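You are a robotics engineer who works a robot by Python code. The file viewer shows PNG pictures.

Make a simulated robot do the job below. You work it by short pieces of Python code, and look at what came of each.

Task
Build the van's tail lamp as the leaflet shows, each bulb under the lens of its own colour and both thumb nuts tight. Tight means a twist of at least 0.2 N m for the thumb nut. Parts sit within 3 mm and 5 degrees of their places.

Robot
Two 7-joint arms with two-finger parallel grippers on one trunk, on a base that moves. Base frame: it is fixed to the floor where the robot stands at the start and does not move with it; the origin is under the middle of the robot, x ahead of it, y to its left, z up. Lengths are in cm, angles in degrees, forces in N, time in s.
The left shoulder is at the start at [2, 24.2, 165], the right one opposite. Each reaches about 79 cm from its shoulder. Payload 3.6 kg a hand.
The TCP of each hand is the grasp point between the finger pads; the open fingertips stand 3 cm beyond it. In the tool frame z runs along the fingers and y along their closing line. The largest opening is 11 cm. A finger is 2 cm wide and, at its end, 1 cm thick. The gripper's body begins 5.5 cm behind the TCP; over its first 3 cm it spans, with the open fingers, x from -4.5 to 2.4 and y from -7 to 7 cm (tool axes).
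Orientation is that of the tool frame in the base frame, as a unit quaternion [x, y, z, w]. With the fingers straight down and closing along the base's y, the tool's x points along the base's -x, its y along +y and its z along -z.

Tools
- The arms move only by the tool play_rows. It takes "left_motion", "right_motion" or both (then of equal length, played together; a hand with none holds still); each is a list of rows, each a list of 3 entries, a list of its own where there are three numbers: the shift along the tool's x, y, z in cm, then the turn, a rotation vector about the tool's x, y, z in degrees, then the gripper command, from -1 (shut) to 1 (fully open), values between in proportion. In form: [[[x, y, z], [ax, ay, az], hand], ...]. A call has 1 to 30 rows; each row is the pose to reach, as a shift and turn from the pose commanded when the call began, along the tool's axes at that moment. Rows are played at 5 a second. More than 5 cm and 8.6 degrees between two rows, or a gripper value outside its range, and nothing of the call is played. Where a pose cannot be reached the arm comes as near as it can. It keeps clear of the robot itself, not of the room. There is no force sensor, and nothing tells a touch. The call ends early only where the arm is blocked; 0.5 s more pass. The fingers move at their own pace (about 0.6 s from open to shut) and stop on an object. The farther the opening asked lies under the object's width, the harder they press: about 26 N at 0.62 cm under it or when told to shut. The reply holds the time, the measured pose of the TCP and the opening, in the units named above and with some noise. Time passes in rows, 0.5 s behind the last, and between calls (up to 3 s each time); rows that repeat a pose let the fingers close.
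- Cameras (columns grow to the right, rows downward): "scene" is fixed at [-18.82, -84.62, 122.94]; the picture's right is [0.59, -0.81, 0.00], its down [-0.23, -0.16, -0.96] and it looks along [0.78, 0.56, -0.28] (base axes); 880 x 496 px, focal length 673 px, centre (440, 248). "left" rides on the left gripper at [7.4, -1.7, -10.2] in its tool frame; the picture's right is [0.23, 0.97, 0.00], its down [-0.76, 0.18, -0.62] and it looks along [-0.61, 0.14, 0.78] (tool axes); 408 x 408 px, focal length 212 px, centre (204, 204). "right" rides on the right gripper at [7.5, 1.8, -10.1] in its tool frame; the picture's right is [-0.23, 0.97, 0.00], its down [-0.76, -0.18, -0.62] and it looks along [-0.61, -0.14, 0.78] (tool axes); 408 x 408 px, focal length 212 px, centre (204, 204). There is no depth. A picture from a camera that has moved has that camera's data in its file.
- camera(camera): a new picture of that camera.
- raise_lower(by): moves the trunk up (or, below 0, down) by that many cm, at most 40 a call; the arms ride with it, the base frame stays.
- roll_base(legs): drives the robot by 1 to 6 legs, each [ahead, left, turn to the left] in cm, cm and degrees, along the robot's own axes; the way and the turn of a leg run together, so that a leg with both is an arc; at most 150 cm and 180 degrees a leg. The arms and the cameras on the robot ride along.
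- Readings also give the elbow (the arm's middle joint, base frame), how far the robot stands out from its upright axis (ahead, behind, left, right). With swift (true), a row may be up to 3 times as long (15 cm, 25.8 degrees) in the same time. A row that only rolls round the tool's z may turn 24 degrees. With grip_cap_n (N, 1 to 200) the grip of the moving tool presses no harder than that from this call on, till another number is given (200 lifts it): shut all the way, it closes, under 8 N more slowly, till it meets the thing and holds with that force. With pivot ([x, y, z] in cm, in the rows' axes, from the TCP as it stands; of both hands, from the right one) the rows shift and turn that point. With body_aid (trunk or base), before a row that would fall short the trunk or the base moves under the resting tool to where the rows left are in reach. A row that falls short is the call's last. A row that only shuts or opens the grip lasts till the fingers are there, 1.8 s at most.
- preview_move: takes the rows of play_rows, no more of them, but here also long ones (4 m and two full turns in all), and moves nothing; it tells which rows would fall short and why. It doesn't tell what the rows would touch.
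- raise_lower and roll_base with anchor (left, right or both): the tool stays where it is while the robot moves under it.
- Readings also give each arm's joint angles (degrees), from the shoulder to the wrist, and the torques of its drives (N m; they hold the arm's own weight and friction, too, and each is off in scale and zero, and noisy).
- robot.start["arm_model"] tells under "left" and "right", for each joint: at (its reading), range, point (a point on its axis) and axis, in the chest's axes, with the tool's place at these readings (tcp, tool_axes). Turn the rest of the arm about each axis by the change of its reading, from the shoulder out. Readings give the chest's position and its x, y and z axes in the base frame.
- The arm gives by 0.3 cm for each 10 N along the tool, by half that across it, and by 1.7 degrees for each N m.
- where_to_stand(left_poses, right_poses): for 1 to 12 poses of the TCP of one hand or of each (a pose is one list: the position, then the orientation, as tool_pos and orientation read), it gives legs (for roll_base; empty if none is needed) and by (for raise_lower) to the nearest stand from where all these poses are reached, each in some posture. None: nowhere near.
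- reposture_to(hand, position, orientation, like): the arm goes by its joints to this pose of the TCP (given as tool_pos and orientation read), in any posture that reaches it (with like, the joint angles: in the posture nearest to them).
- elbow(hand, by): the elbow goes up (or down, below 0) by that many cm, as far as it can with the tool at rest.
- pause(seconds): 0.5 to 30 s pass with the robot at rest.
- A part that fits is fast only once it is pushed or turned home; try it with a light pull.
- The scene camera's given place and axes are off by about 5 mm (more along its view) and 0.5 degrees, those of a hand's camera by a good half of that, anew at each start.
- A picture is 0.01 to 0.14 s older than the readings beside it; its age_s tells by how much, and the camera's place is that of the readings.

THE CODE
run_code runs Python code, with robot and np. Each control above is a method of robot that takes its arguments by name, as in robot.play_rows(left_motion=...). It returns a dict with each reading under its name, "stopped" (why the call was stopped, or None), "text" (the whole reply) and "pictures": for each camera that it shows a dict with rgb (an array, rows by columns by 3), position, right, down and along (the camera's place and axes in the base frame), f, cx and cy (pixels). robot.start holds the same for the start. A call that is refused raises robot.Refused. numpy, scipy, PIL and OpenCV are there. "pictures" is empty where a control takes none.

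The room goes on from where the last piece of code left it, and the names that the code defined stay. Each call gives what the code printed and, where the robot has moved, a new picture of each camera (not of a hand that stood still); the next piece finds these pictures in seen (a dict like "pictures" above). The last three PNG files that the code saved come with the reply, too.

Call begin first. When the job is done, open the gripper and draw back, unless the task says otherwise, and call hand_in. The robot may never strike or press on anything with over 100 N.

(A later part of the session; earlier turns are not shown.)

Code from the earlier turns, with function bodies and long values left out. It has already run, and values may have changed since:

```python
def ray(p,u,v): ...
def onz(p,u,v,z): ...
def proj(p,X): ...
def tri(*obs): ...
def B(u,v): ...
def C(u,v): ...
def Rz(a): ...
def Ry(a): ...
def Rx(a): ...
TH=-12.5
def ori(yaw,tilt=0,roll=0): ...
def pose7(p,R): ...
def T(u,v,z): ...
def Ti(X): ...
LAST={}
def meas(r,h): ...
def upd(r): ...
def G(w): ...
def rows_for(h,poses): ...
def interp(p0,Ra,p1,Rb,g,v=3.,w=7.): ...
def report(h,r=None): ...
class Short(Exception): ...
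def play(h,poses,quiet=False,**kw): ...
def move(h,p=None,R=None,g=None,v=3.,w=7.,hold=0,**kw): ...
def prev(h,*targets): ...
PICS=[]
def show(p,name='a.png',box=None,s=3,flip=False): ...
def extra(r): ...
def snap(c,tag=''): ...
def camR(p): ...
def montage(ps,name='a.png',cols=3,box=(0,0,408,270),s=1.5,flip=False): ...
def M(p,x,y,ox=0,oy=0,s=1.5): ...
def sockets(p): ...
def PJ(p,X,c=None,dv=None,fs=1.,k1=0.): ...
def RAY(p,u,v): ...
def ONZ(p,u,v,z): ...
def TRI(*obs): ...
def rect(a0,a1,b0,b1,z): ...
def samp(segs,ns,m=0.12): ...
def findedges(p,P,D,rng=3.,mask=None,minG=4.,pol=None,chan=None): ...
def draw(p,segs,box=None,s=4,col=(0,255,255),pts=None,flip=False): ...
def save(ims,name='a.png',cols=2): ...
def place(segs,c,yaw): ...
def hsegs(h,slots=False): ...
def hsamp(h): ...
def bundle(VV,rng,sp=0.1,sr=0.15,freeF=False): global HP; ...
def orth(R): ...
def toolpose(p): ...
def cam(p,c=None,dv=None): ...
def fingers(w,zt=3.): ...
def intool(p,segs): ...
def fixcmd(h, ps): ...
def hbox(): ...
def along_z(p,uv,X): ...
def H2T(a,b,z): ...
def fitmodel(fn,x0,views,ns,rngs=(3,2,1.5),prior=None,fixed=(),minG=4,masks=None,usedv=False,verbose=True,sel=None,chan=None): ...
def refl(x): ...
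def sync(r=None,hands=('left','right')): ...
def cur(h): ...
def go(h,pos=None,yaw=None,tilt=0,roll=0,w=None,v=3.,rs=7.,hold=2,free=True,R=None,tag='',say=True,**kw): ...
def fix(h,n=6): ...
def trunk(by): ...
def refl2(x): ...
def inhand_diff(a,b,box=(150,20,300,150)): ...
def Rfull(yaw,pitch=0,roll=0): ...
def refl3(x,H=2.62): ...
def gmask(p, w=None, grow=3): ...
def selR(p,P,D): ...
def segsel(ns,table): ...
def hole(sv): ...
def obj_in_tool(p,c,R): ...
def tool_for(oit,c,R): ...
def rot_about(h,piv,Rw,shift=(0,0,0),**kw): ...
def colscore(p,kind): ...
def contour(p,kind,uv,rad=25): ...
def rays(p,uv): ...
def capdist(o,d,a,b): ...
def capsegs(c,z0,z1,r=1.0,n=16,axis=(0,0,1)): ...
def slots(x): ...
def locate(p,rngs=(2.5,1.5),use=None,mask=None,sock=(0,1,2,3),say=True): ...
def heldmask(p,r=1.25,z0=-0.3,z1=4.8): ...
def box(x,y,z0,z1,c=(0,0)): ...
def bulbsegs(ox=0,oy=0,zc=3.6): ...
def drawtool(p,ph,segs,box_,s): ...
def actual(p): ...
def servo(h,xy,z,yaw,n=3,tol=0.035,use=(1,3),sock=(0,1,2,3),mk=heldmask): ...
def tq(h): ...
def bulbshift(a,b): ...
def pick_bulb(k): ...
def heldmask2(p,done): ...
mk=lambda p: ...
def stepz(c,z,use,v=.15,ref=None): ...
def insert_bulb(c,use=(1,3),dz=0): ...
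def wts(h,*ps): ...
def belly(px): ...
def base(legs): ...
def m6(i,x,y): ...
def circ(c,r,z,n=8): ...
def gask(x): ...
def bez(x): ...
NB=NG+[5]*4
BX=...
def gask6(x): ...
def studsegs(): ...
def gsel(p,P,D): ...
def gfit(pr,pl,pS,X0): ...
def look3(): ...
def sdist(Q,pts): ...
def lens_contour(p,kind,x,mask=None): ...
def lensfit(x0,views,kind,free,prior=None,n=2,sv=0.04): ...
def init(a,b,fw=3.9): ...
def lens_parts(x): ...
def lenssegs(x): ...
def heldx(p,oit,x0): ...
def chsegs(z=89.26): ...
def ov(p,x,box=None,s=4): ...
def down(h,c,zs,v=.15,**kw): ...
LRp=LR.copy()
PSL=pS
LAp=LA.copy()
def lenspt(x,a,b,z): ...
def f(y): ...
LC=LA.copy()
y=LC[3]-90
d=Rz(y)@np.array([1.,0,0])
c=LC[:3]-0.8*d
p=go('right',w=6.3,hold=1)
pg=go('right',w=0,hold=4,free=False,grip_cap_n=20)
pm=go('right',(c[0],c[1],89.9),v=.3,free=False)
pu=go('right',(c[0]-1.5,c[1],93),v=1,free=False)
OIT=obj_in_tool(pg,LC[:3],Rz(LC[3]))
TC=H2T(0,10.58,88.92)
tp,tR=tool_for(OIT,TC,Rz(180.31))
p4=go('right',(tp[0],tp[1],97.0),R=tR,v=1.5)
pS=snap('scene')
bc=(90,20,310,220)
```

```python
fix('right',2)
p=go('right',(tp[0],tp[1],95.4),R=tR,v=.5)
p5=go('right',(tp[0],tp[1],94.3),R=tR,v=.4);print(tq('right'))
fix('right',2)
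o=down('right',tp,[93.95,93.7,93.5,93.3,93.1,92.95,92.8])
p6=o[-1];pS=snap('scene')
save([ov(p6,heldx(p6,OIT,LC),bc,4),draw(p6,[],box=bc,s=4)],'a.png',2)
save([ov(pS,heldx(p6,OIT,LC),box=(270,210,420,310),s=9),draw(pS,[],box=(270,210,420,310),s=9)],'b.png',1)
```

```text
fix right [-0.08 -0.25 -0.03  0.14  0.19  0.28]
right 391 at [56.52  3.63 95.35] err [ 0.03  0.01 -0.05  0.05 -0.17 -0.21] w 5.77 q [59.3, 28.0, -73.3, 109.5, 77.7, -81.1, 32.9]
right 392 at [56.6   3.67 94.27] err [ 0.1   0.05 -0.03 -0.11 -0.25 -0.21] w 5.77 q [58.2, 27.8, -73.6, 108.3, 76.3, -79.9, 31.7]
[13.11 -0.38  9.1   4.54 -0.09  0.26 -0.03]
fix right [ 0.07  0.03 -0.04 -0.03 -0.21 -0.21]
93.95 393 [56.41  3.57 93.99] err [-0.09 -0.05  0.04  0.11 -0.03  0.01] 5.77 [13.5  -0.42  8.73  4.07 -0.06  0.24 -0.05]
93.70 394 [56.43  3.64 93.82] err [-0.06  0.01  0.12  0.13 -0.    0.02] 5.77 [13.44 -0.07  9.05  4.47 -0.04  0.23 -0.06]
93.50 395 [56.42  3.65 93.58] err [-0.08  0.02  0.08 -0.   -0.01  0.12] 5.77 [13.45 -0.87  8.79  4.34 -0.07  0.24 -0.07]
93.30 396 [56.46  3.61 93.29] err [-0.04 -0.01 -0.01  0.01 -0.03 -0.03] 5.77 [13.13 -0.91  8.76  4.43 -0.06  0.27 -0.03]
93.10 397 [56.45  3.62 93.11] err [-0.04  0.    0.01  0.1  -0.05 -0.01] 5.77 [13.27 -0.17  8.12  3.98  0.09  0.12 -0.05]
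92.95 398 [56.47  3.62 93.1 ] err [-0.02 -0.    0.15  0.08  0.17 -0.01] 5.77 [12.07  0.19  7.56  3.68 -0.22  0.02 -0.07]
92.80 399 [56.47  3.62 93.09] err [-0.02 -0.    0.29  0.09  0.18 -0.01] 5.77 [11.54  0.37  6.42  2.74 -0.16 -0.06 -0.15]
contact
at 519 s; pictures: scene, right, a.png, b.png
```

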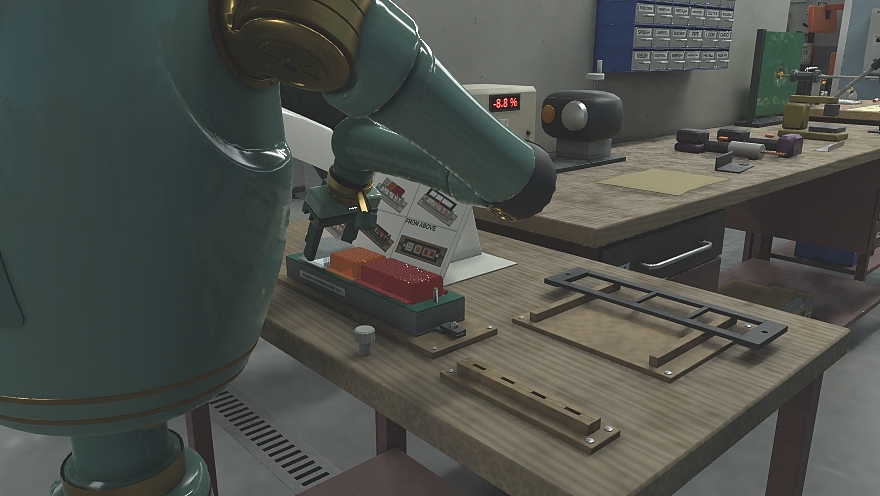

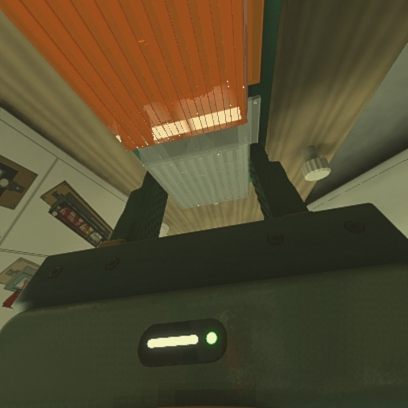

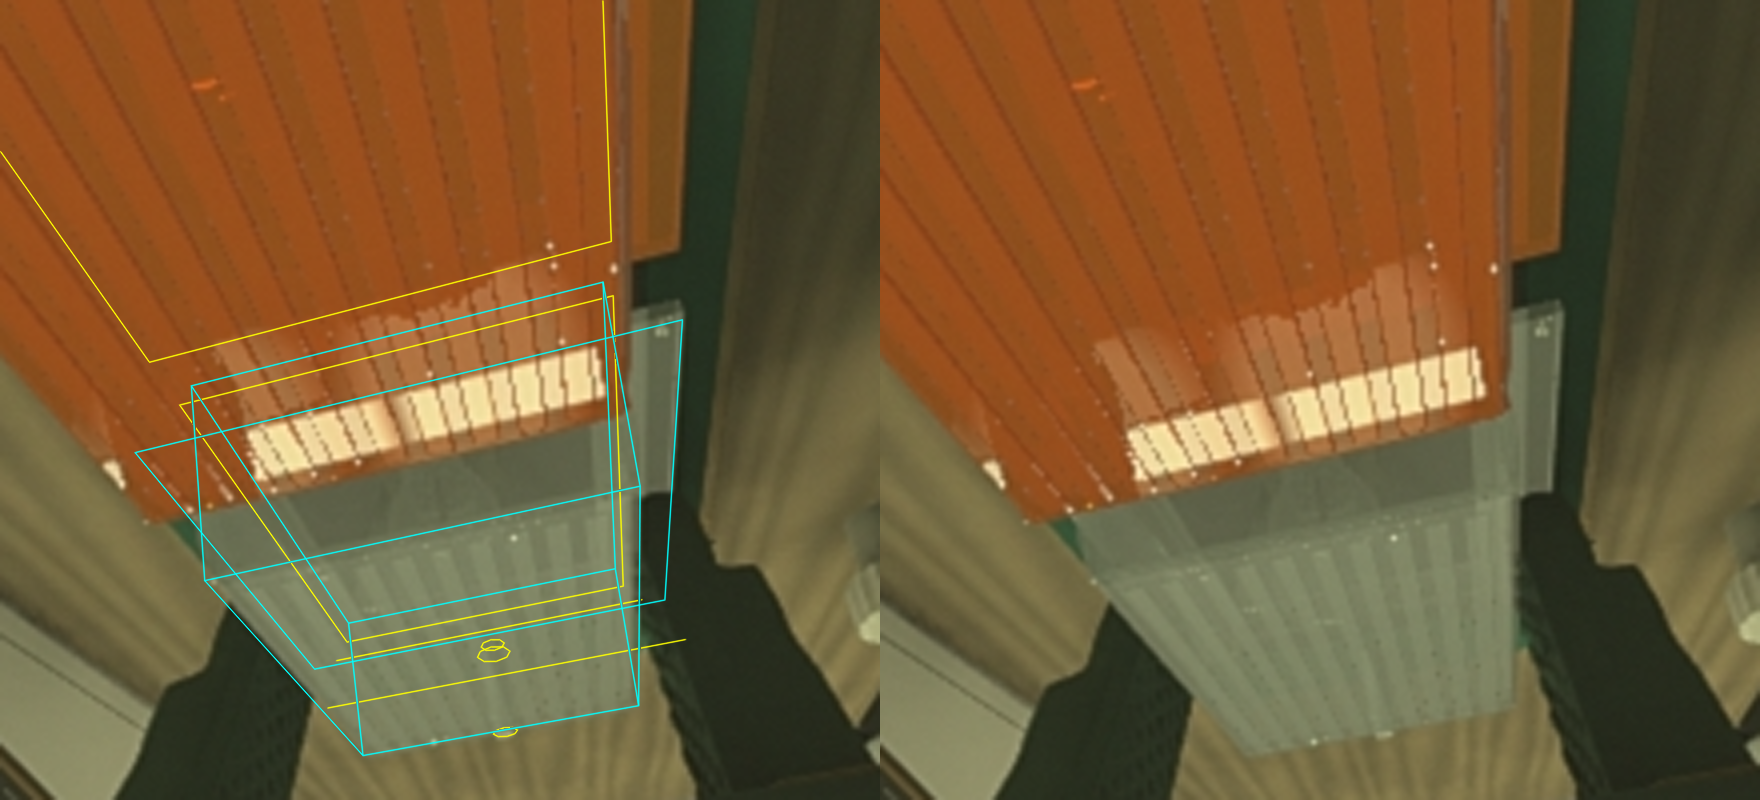

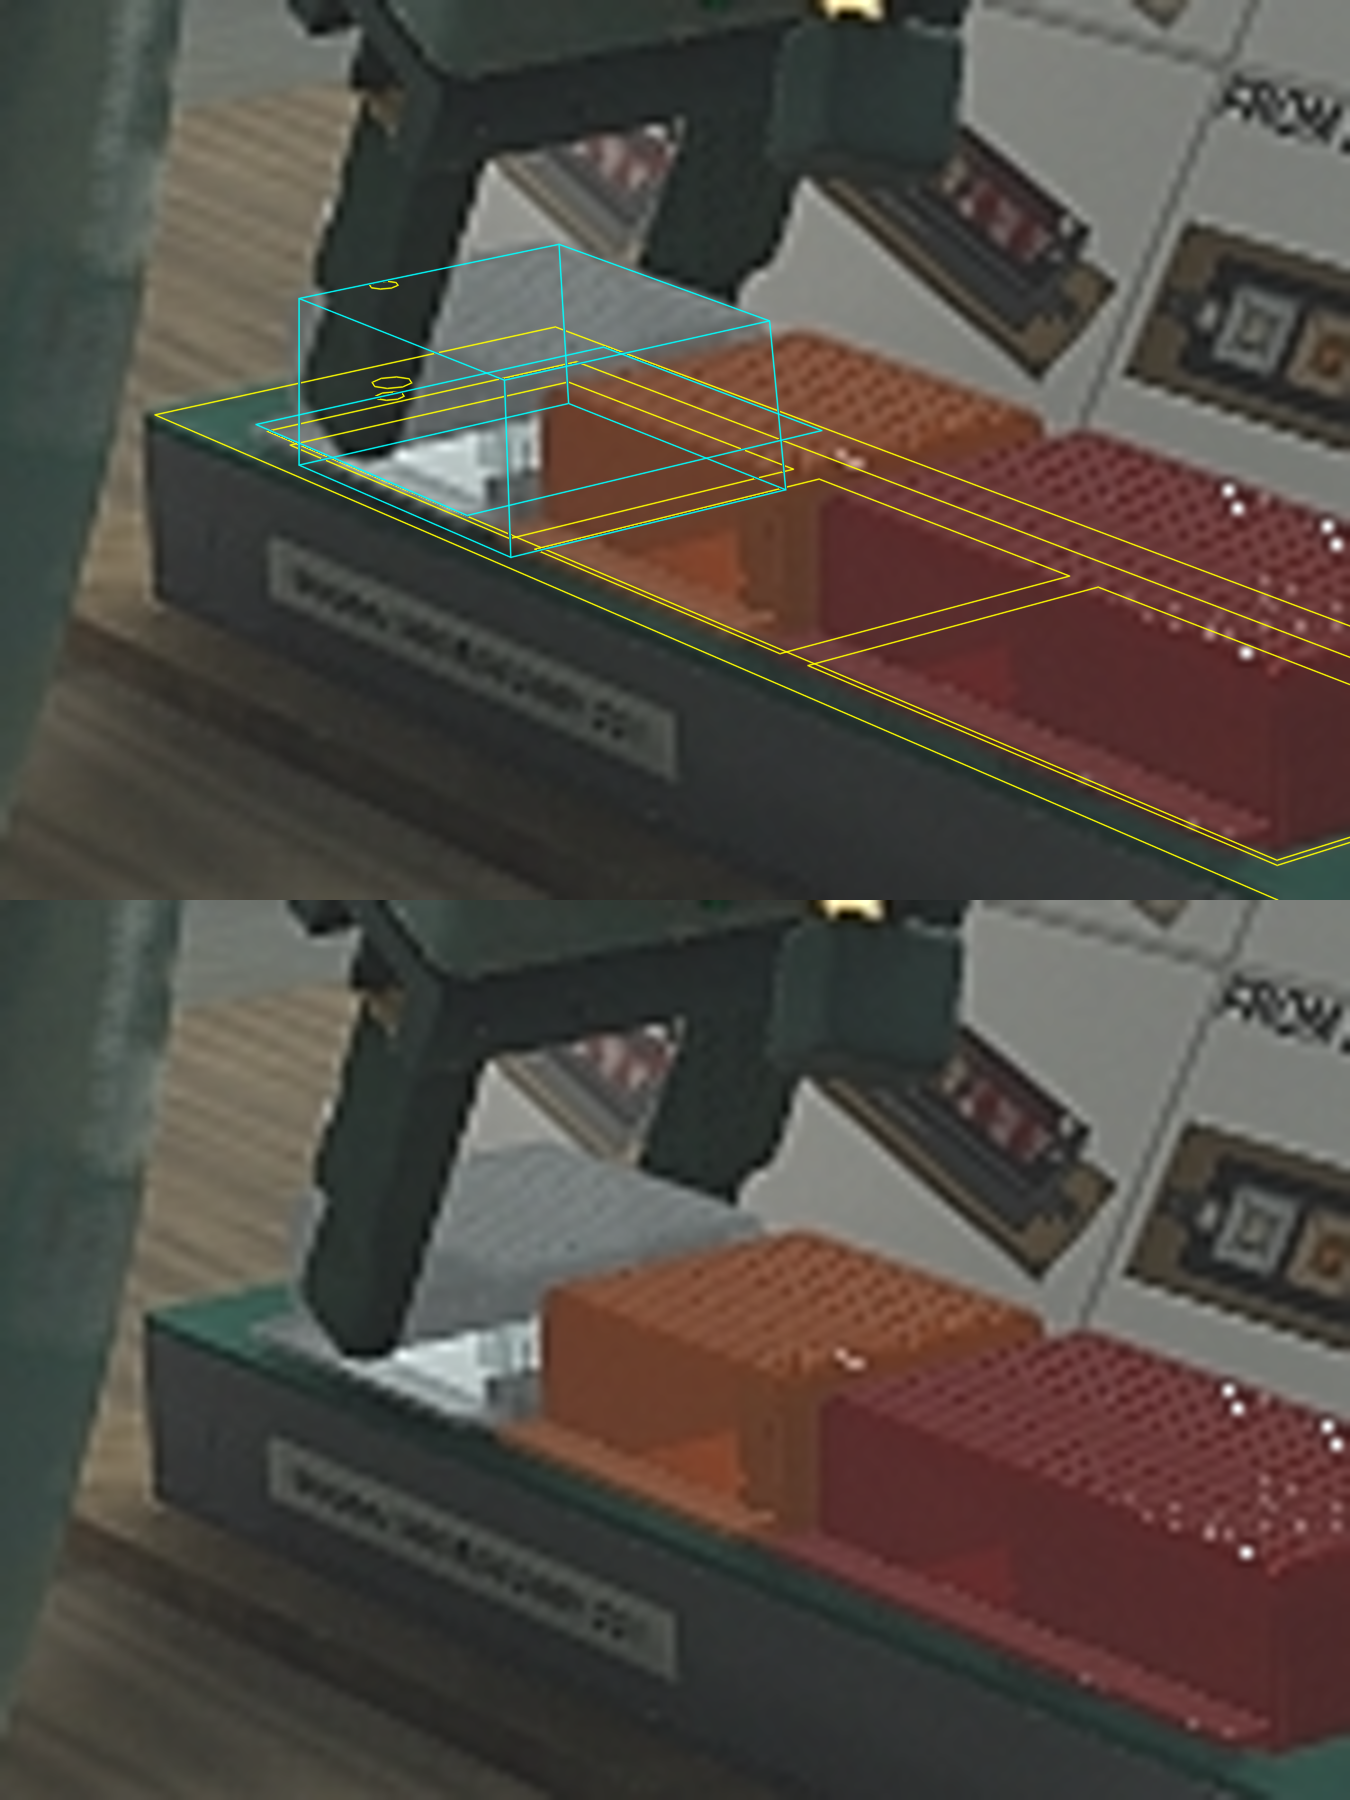

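```python
go('right',(tp[0],tp[1],93.05),v=.2,free=False)
go('right',w=7.6,hold=2,free=False)
go('right',(tp[0],tp[1],99),v=1)
pa=go('right',(56.5,4,102),90.3,0,v=2)
pb=go('right',(56.5,-8,102),90.3,0,v=2.5)
pc=go('right',(58,-34,103),90.3,0,v=3)
pS=snap('scene')
LCp=LC.copy();LCp[:4]=[TC[0],TC[1],88.92,.31]
AL=lenssegs(LAp)+lenssegs(LRp)+lenssegs(LCp)
save([draw(pa,AL+studsegs(),box=(100,0,310,240),s=4),draw(pb,AL+studsegs(),box=(100,0,310,240),s=4),draw(pa,[],box=(100,0,310,240),s=4),draw(pb,[],box=(100,0,310,240),s=4)],'a.png',2)
save([draw(pS,[],box=(275,225,480,340),s=8)],'b.png',1)
print(BX,NB)
for yy in(-90,90):
    prev('right',(T(66,-40,103),ori(TH+0)),(T(84.2,-39.1,97),ori(TH+yy)),(T(84.2,-39.1,89.2),ori(TH+yy)),(T(84.2,-39.1,100),ori(TH+yy)),(T(62,-40,100),ori(TH+yy)),(T(62,-40,100),ori(TH)),(T(62,-40,100),ori(TH-yy)),(T(56.6,-6.2,100),ori(TH-yy)),(T(56.6,-6.2,92),ori(TH-yy)))
```

```text
right 401 at [56.47  3.63 93.1 ] err [-0.03  0.01  0.05  0.09  0.07  0.  ] w 5.77 q [56.9, 27.6, -73.9, 107.3, 74.8, -78.4, 30.5]
right 402 at [56.52  3.64 93.04] err [ 0.02  0.02 -0.01  0.06  0.17  0.  ] w 7.56 q [56.9, 27.6, -73.9, 107.2, 74.8, -78.3, 30.4]
right 403 at [56.47  3.62 99.01] err [-0.03  0.    0.01 -0.    0.1   0.01] w 7.56 q [63.9, 28.3, -72.5, 112.2, 83.3, -85.1, 36.8]
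right 404 at [ 56.49   4.04 102.08] err [-0.01  0.04  0.08 -0.04  0.18 -0.01] w 7.56 q [85.7, 13.0, -86.2, 94.4, 117.8, -112.7, 52.4]
right 405 at [ 56.53  -7.9  101.94] err [ 0.03  0.1  -0.06  0.06  0.08  0.02] w 7.56 q [84.1, 34.8, -86.4, 118.6, 117.2, -111.9, 54.5]
right 406 at [ 58.06 -33.86 103.01] err [0.06 0.14 0.01 0.15 0.13 0.  ] w 7.56 q [75.7, 90.2, -78.6, 139.6, 115.6, -101.9, 15.9]
[ 84.25 -39.07  87.7    0.32   4.46  16.97   3.04  14.31  15.79   0.35  -6.49   1.73   0.34] [6, 24, 6, 24, 6, 24, 6, 24, 1, 1, 1, 1, 1, 1, 1, 1, 1, 1, 1, 1, 1, 1, 1, 1, 5, 5, 5, 5]
right hand would fall short: row 2, 3, 4, 5, 8, 9 (row 2: joint 7 at its end (1 is at the shoulder); short by 1.7 cm and 24.0 degrees; another posture of the arm reaches the last pose; with body_aid the robot looks for a place from which the rows are in reach)
every row is in reach
at 528 s; pictures: scene, right, a.png, b.png
```

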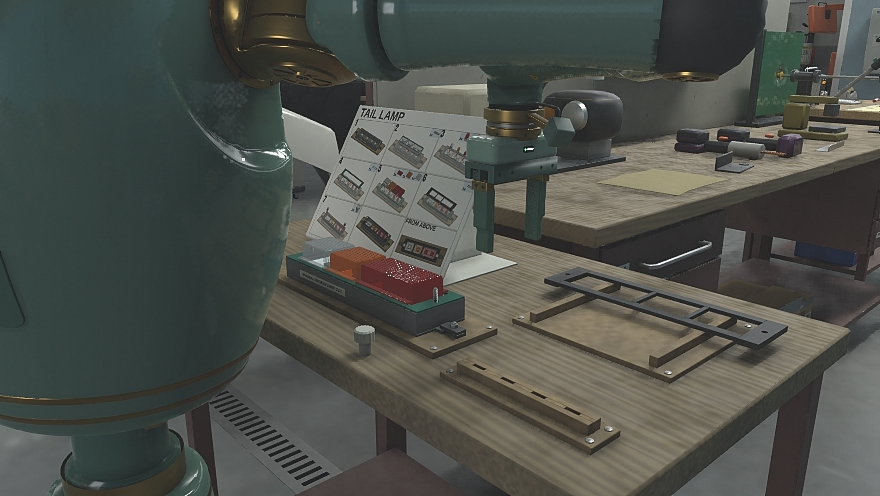

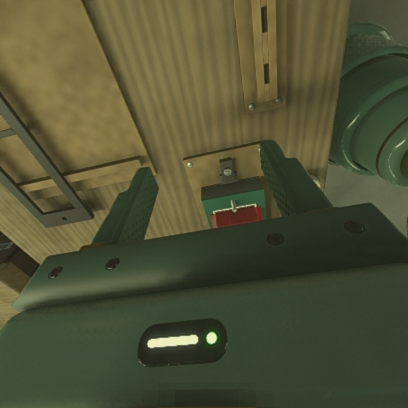

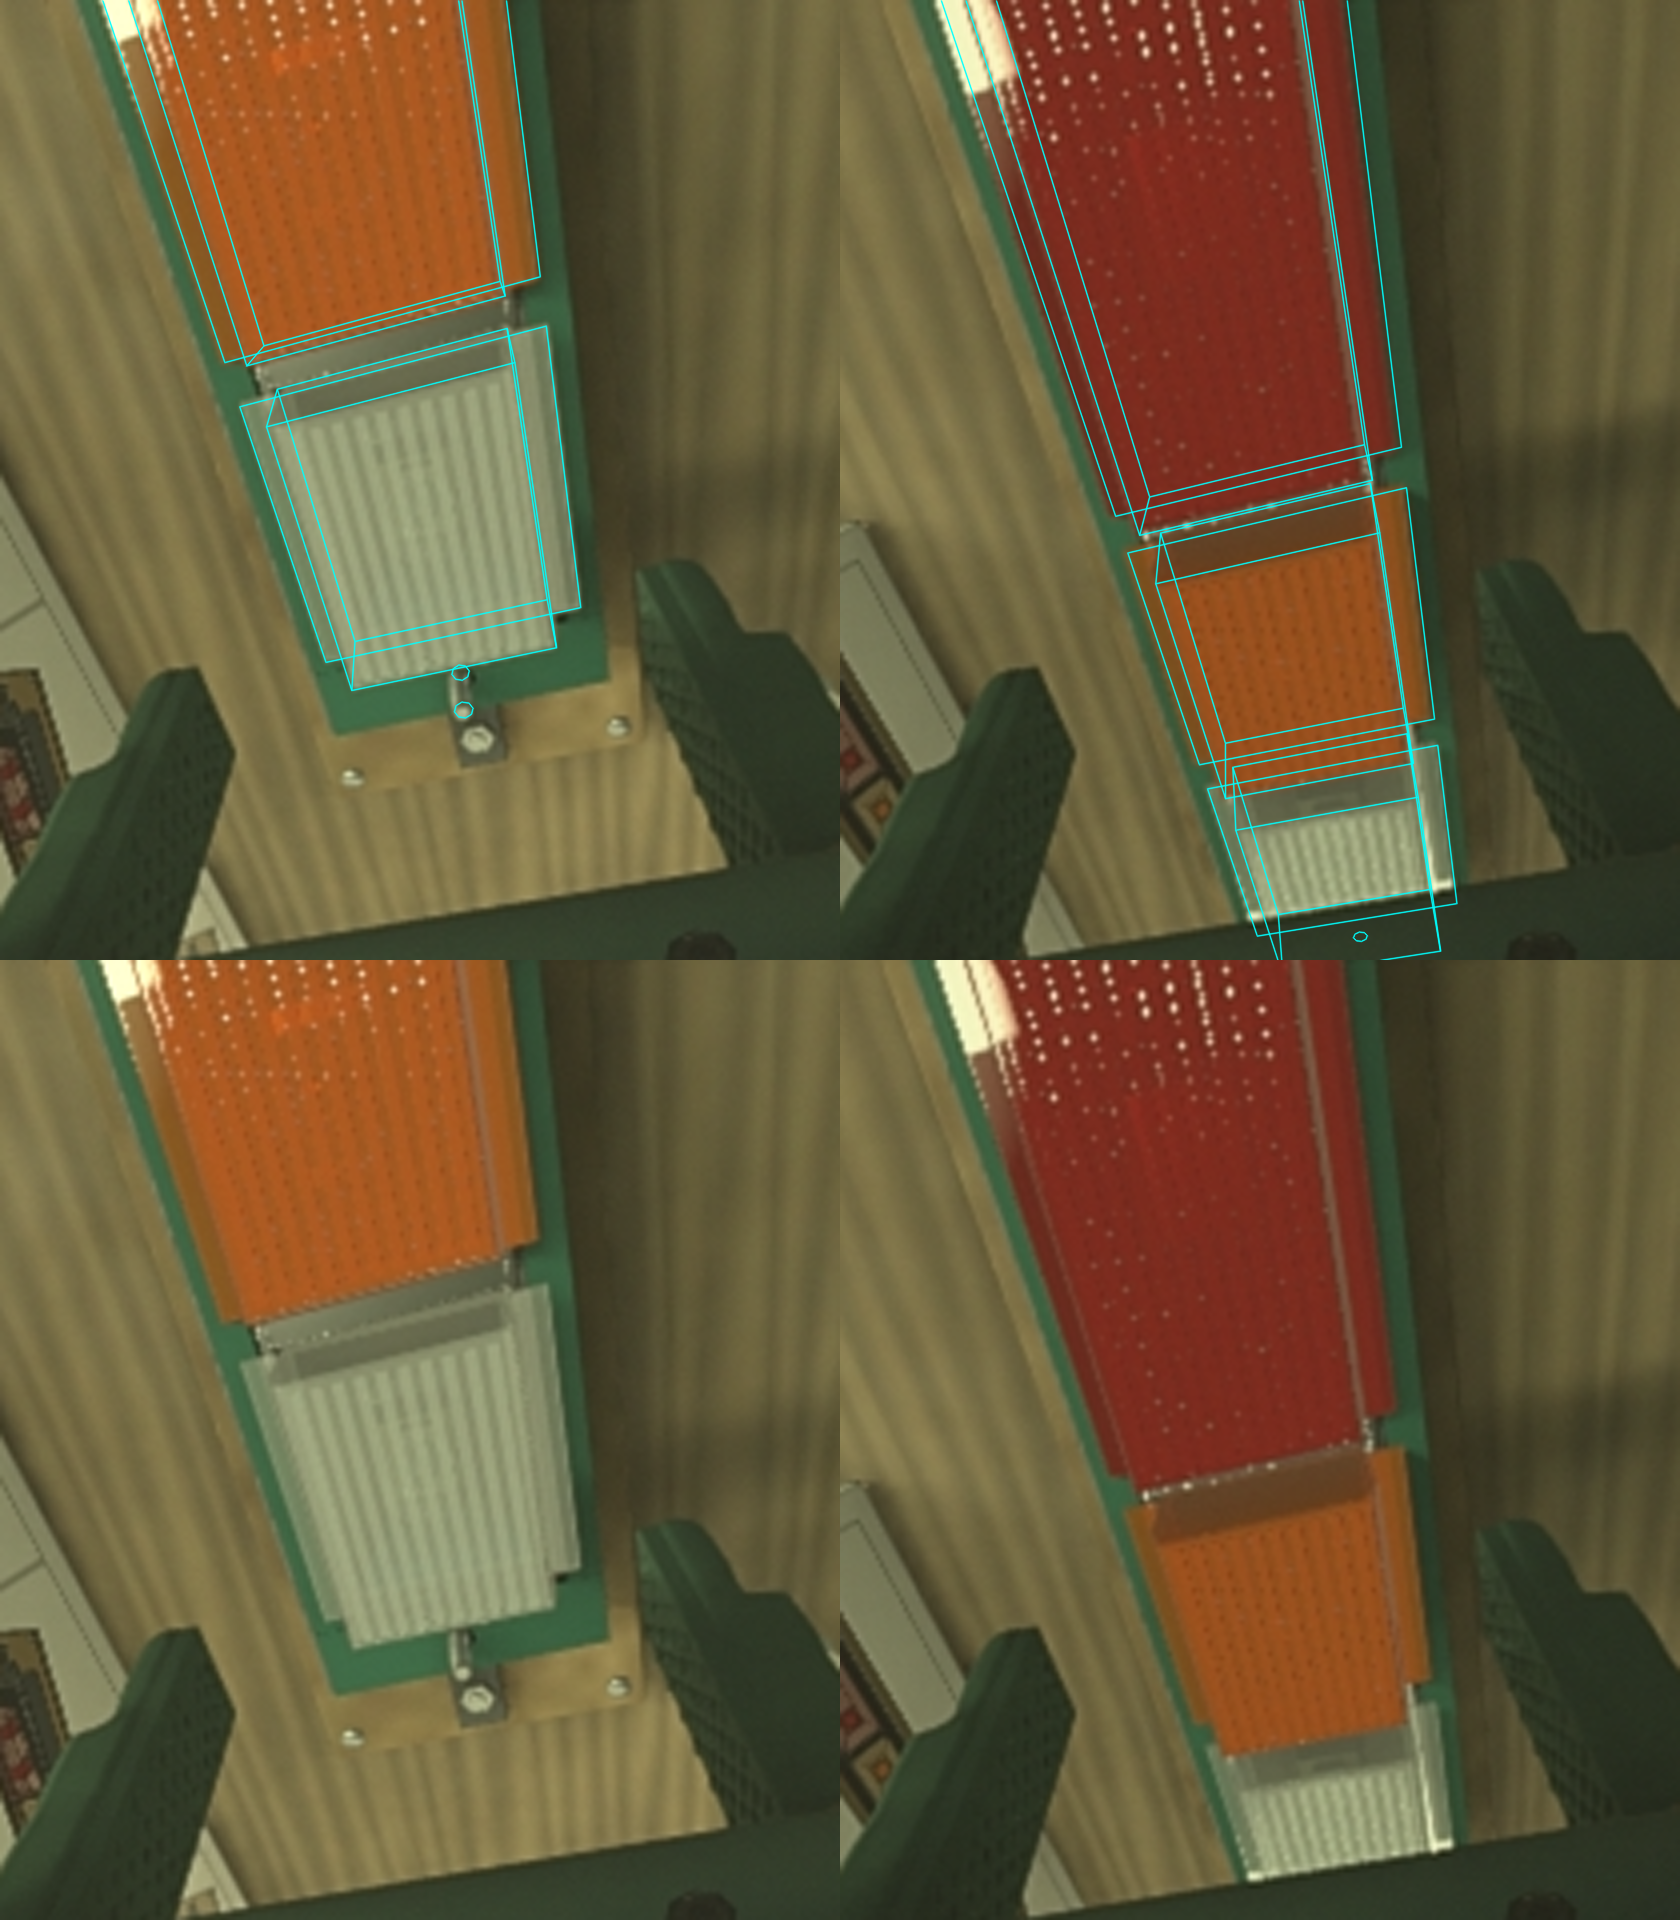

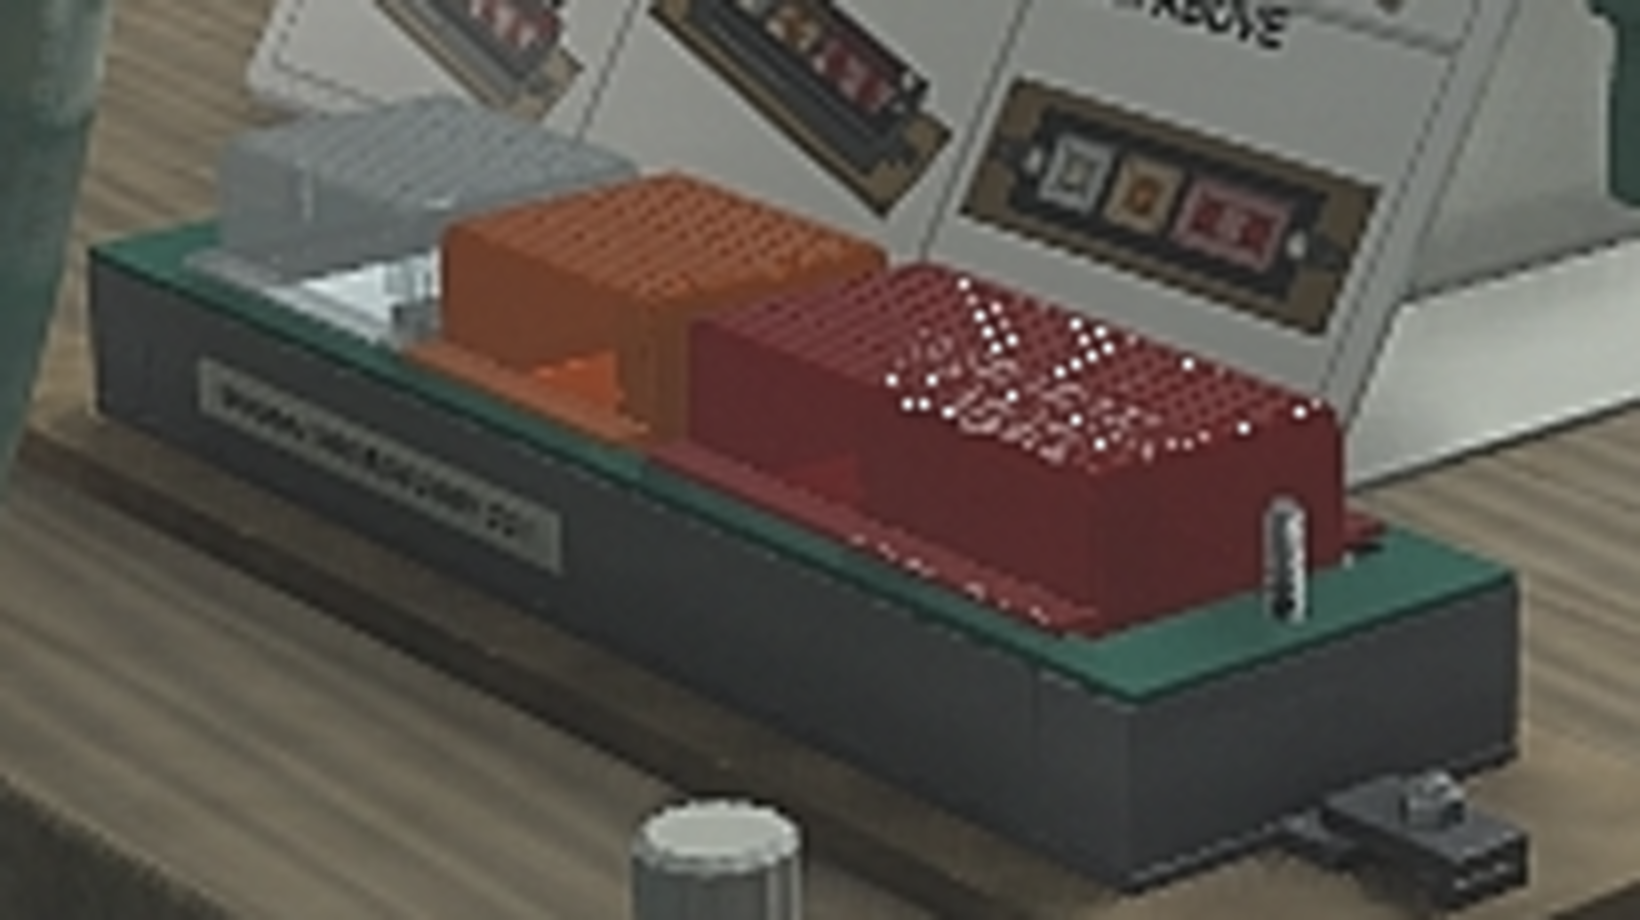

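```python
p1=go('right',(80,-39,100),90.3,0,w=11)
p2=go('right',(82,-39,97),180,0,rs=8)
p3=go('right',(84.2,-39,97),240,0,rs=8)
print(Ti(LAST['right_elbow']))
prev('right',(T(84.2,-39.1,96),ori(TH+270.3)),(T(84.2,-39.1,89.5),ori(TH+270.3)),(T(84.2,-39.1,97),ori(TH+270.3)))
save([draw(p1,bez(BX),s=3),draw(p2,bez(BX),s=3)],'a.png',1)
```

```text
right 408 at [ 80.01 -38.88 100.01] err [0.01 0.12 0.01 0.08 0.05 0.15] w 10.98 q [74.6, 70.0, -74.0, 83.1, 116.2, -103.5, -20.7]
right 409 at [ 82.13 -38.92  97.09] err [ 0.13  0.08  0.09 -0.12  0.18  0.01] w 10.98 q [67.8, 64.7, -67.2, 74.6, 111.5, -102.4, -115.0]
right 410 at [ 84.13 -39.03  97.04] err [-0.07 -0.03  0.04  0.11  0.16  0.11] w 10.98 q [46.2, 42.4, -9.9, 66.9, 91.6, -136.6, -172.5]
[ 56.68 -45.06 109.86]
right hand would fall short: row 1, 2, 3 (row 1: joint 7 at its end (1 is at the shoulder); short by 0.9 cm and 31.0 degrees; another posture of the arm reaches the last pose; with body_aid the robot looks for a place from which the rows are in reach)
at 537 s; pictures: scene, right, a.png
```

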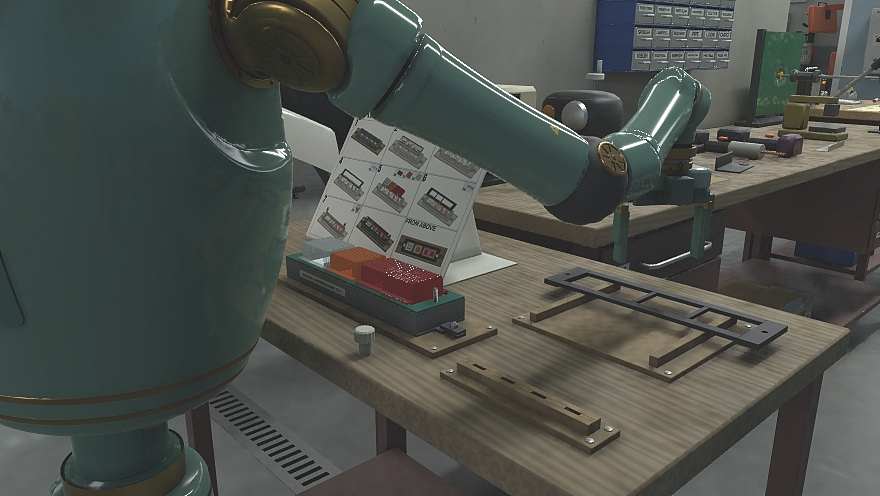

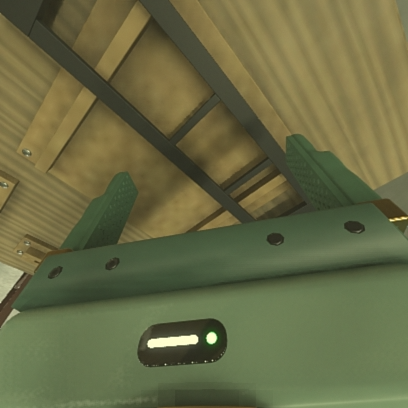

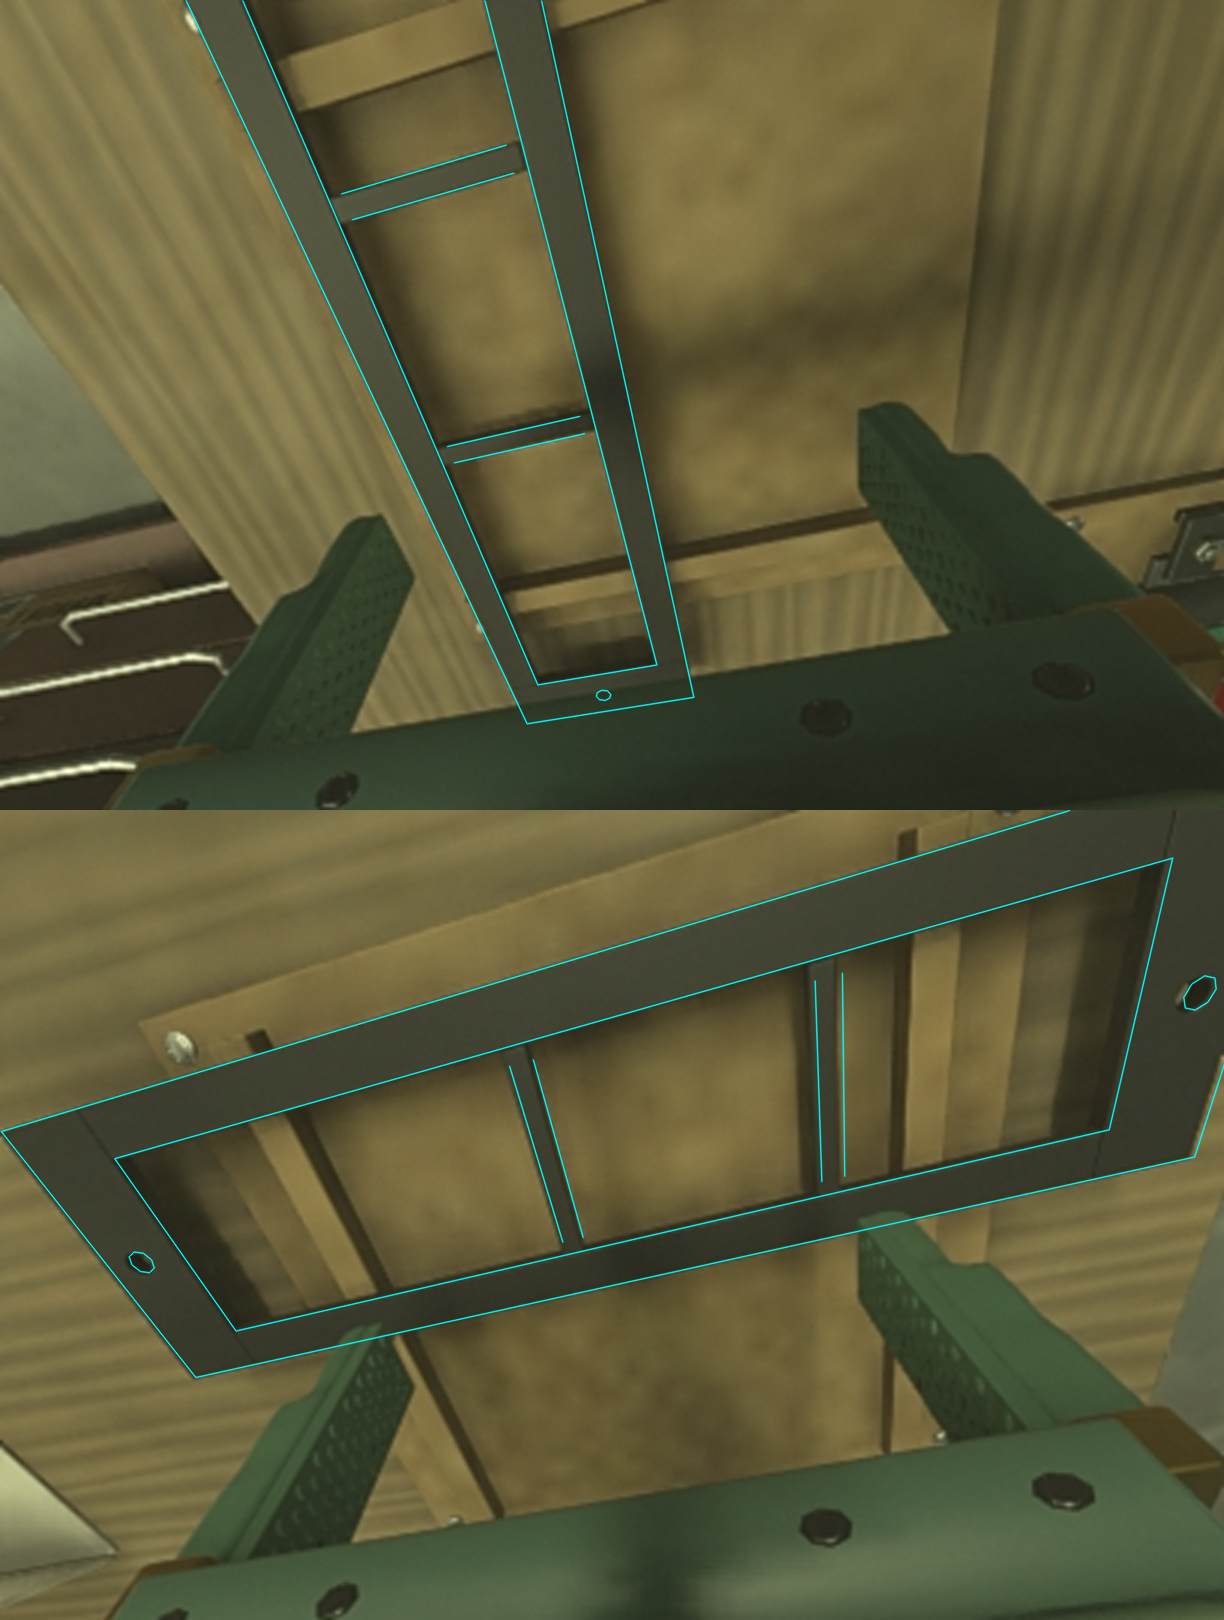

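```python
BV=[p1,p2,p3]
go('right',(83,-39,98),180,0,rs=8)
go('right',(83,-39,98),90,0,rs=8)
p4=go('right',(84.2,-39,97),0,0,rs=8)
print(Ti(LAST['right_elbow']))
prev('right',(T(84.2,-39.1,96),ori(TH-89.7)),(T(84.2,-39.1,89.5),ori(TH-89.7)),(T(84.2,-39.1,97),ori(TH-89.7)))
p5=go('right',(84.2,-39.07,95),-89.7,0,rs=8)
print(Ti(LAST['right_elbow']))
BV+=[p4,p5]
save([draw(p4,bez(BX),s=3),draw(p5,bez(BX),s=3)],'a.png',1)
```

```text
right 411 at [ 83.03 -38.86  98.08] err [ 0.03  0.14  0.08 -0.02 -0.12  0.01] w 10.98 q [44.7, 45.7, -12.3, 72.0, 97.9, -138.2, -107.1]
right 412 at [ 83.01 -39.01  98.09] err [ 0.01 -0.01  0.09  0.12 -0.12  0.18] w 10.98 q [46.2, 49.4, -18.9, 71.9, 100.1, -132.6, -18.6]
right 413 at [ 84.32 -38.83  97.06] err [ 0.12  0.17  0.06 -0.15 -0.03  0.2 ] w 10.98 q [50.2, 49.8, -25.5, 66.5, 98.1, -125.9, 66.4]
[ 56.94 -47.3  112.22]
every row is in reach
right 414 at [ 84.29 -39.05  95.06] err [ 0.09  0.02  0.06 -0.22 -0.08  0.08] w 10.98 q [49.6, 50.3, -29.0, 65.1, 96.1, -119.6, 152.8]
[ 56.74 -47.83 112.27]
at 548 s; pictures: scene, right, a.png
```

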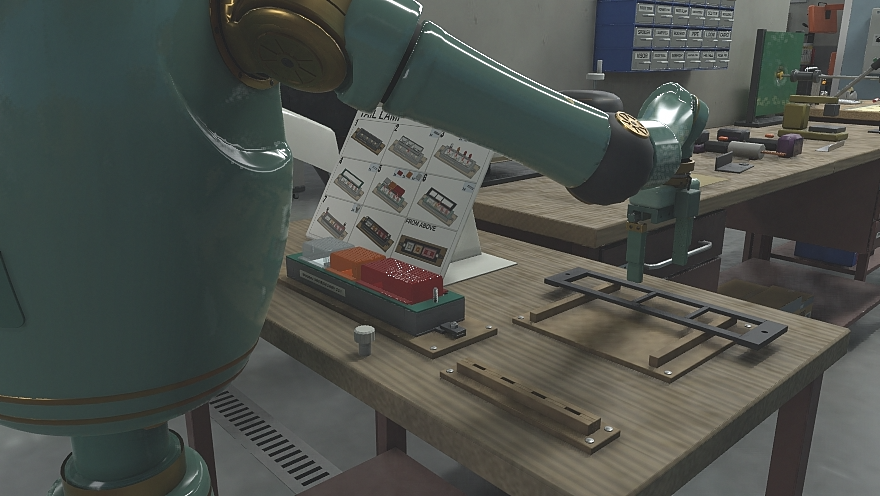

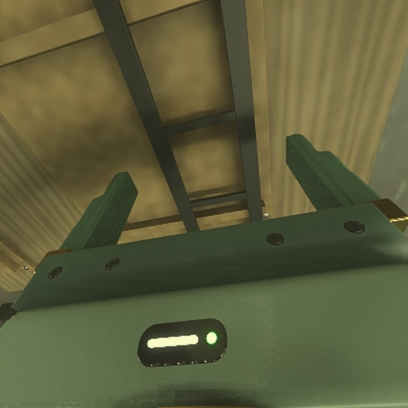

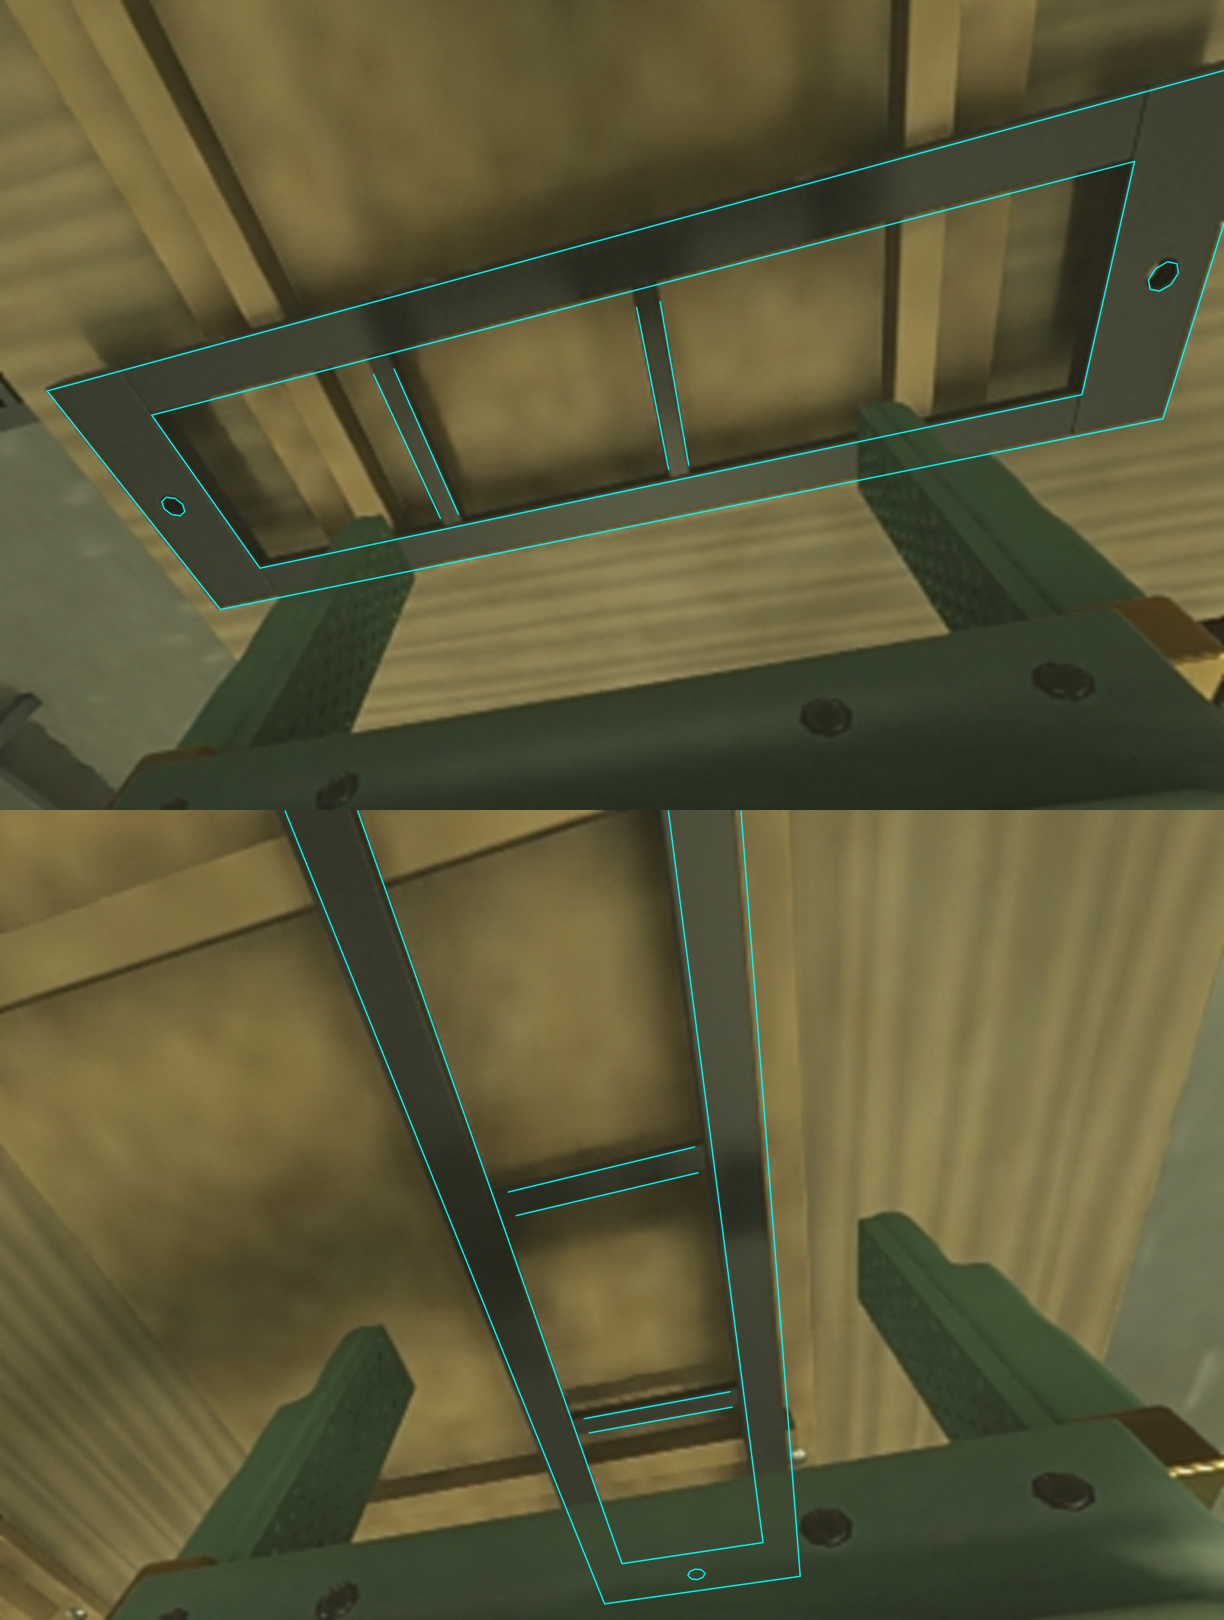

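```python
BX2=fitmodel(bez,BX,[BV[0],BV[1],BV[3],BV[4]],NB,rngs=(2,1.5),masks=[gmask(p) for p in(BV[0],BV[1],BV[3],BV[4])],usedv=True,prior=[.3,.3,.1,.5,.05,.05,.05,.05,.05,.05,.05,.05,.05],minG=3)
def bezb(x,t): return place(rect(-x[4],x[4],-x[5],x[5],x[2]-t),np.array([x[0],x[1],0]),x[3])
save([draw(PSL,bez(BX2)+bezb(BX2,.6),box=(680,300,800,355),s=14),draw(PSL,[],box=(680,300,800,355),s=14)],'a.png',1)
save([draw(PICS[376],bez(BX2)+bezb(BX2,.6),box=(0,0,160,110),s=8),draw(PICS[379],bez(BX2)+bezb(BX2,.6),box=(0,0,160,130),s=7)],'b.png',1)
```

```text
fit [ 84.23 -39.03  87.7    0.38   4.47  16.97   3.04  14.29  15.8    0.35  -6.48   1.71   0.36] n 443 med px 0.14
at 548 s; pictures: a.png, b.png
```

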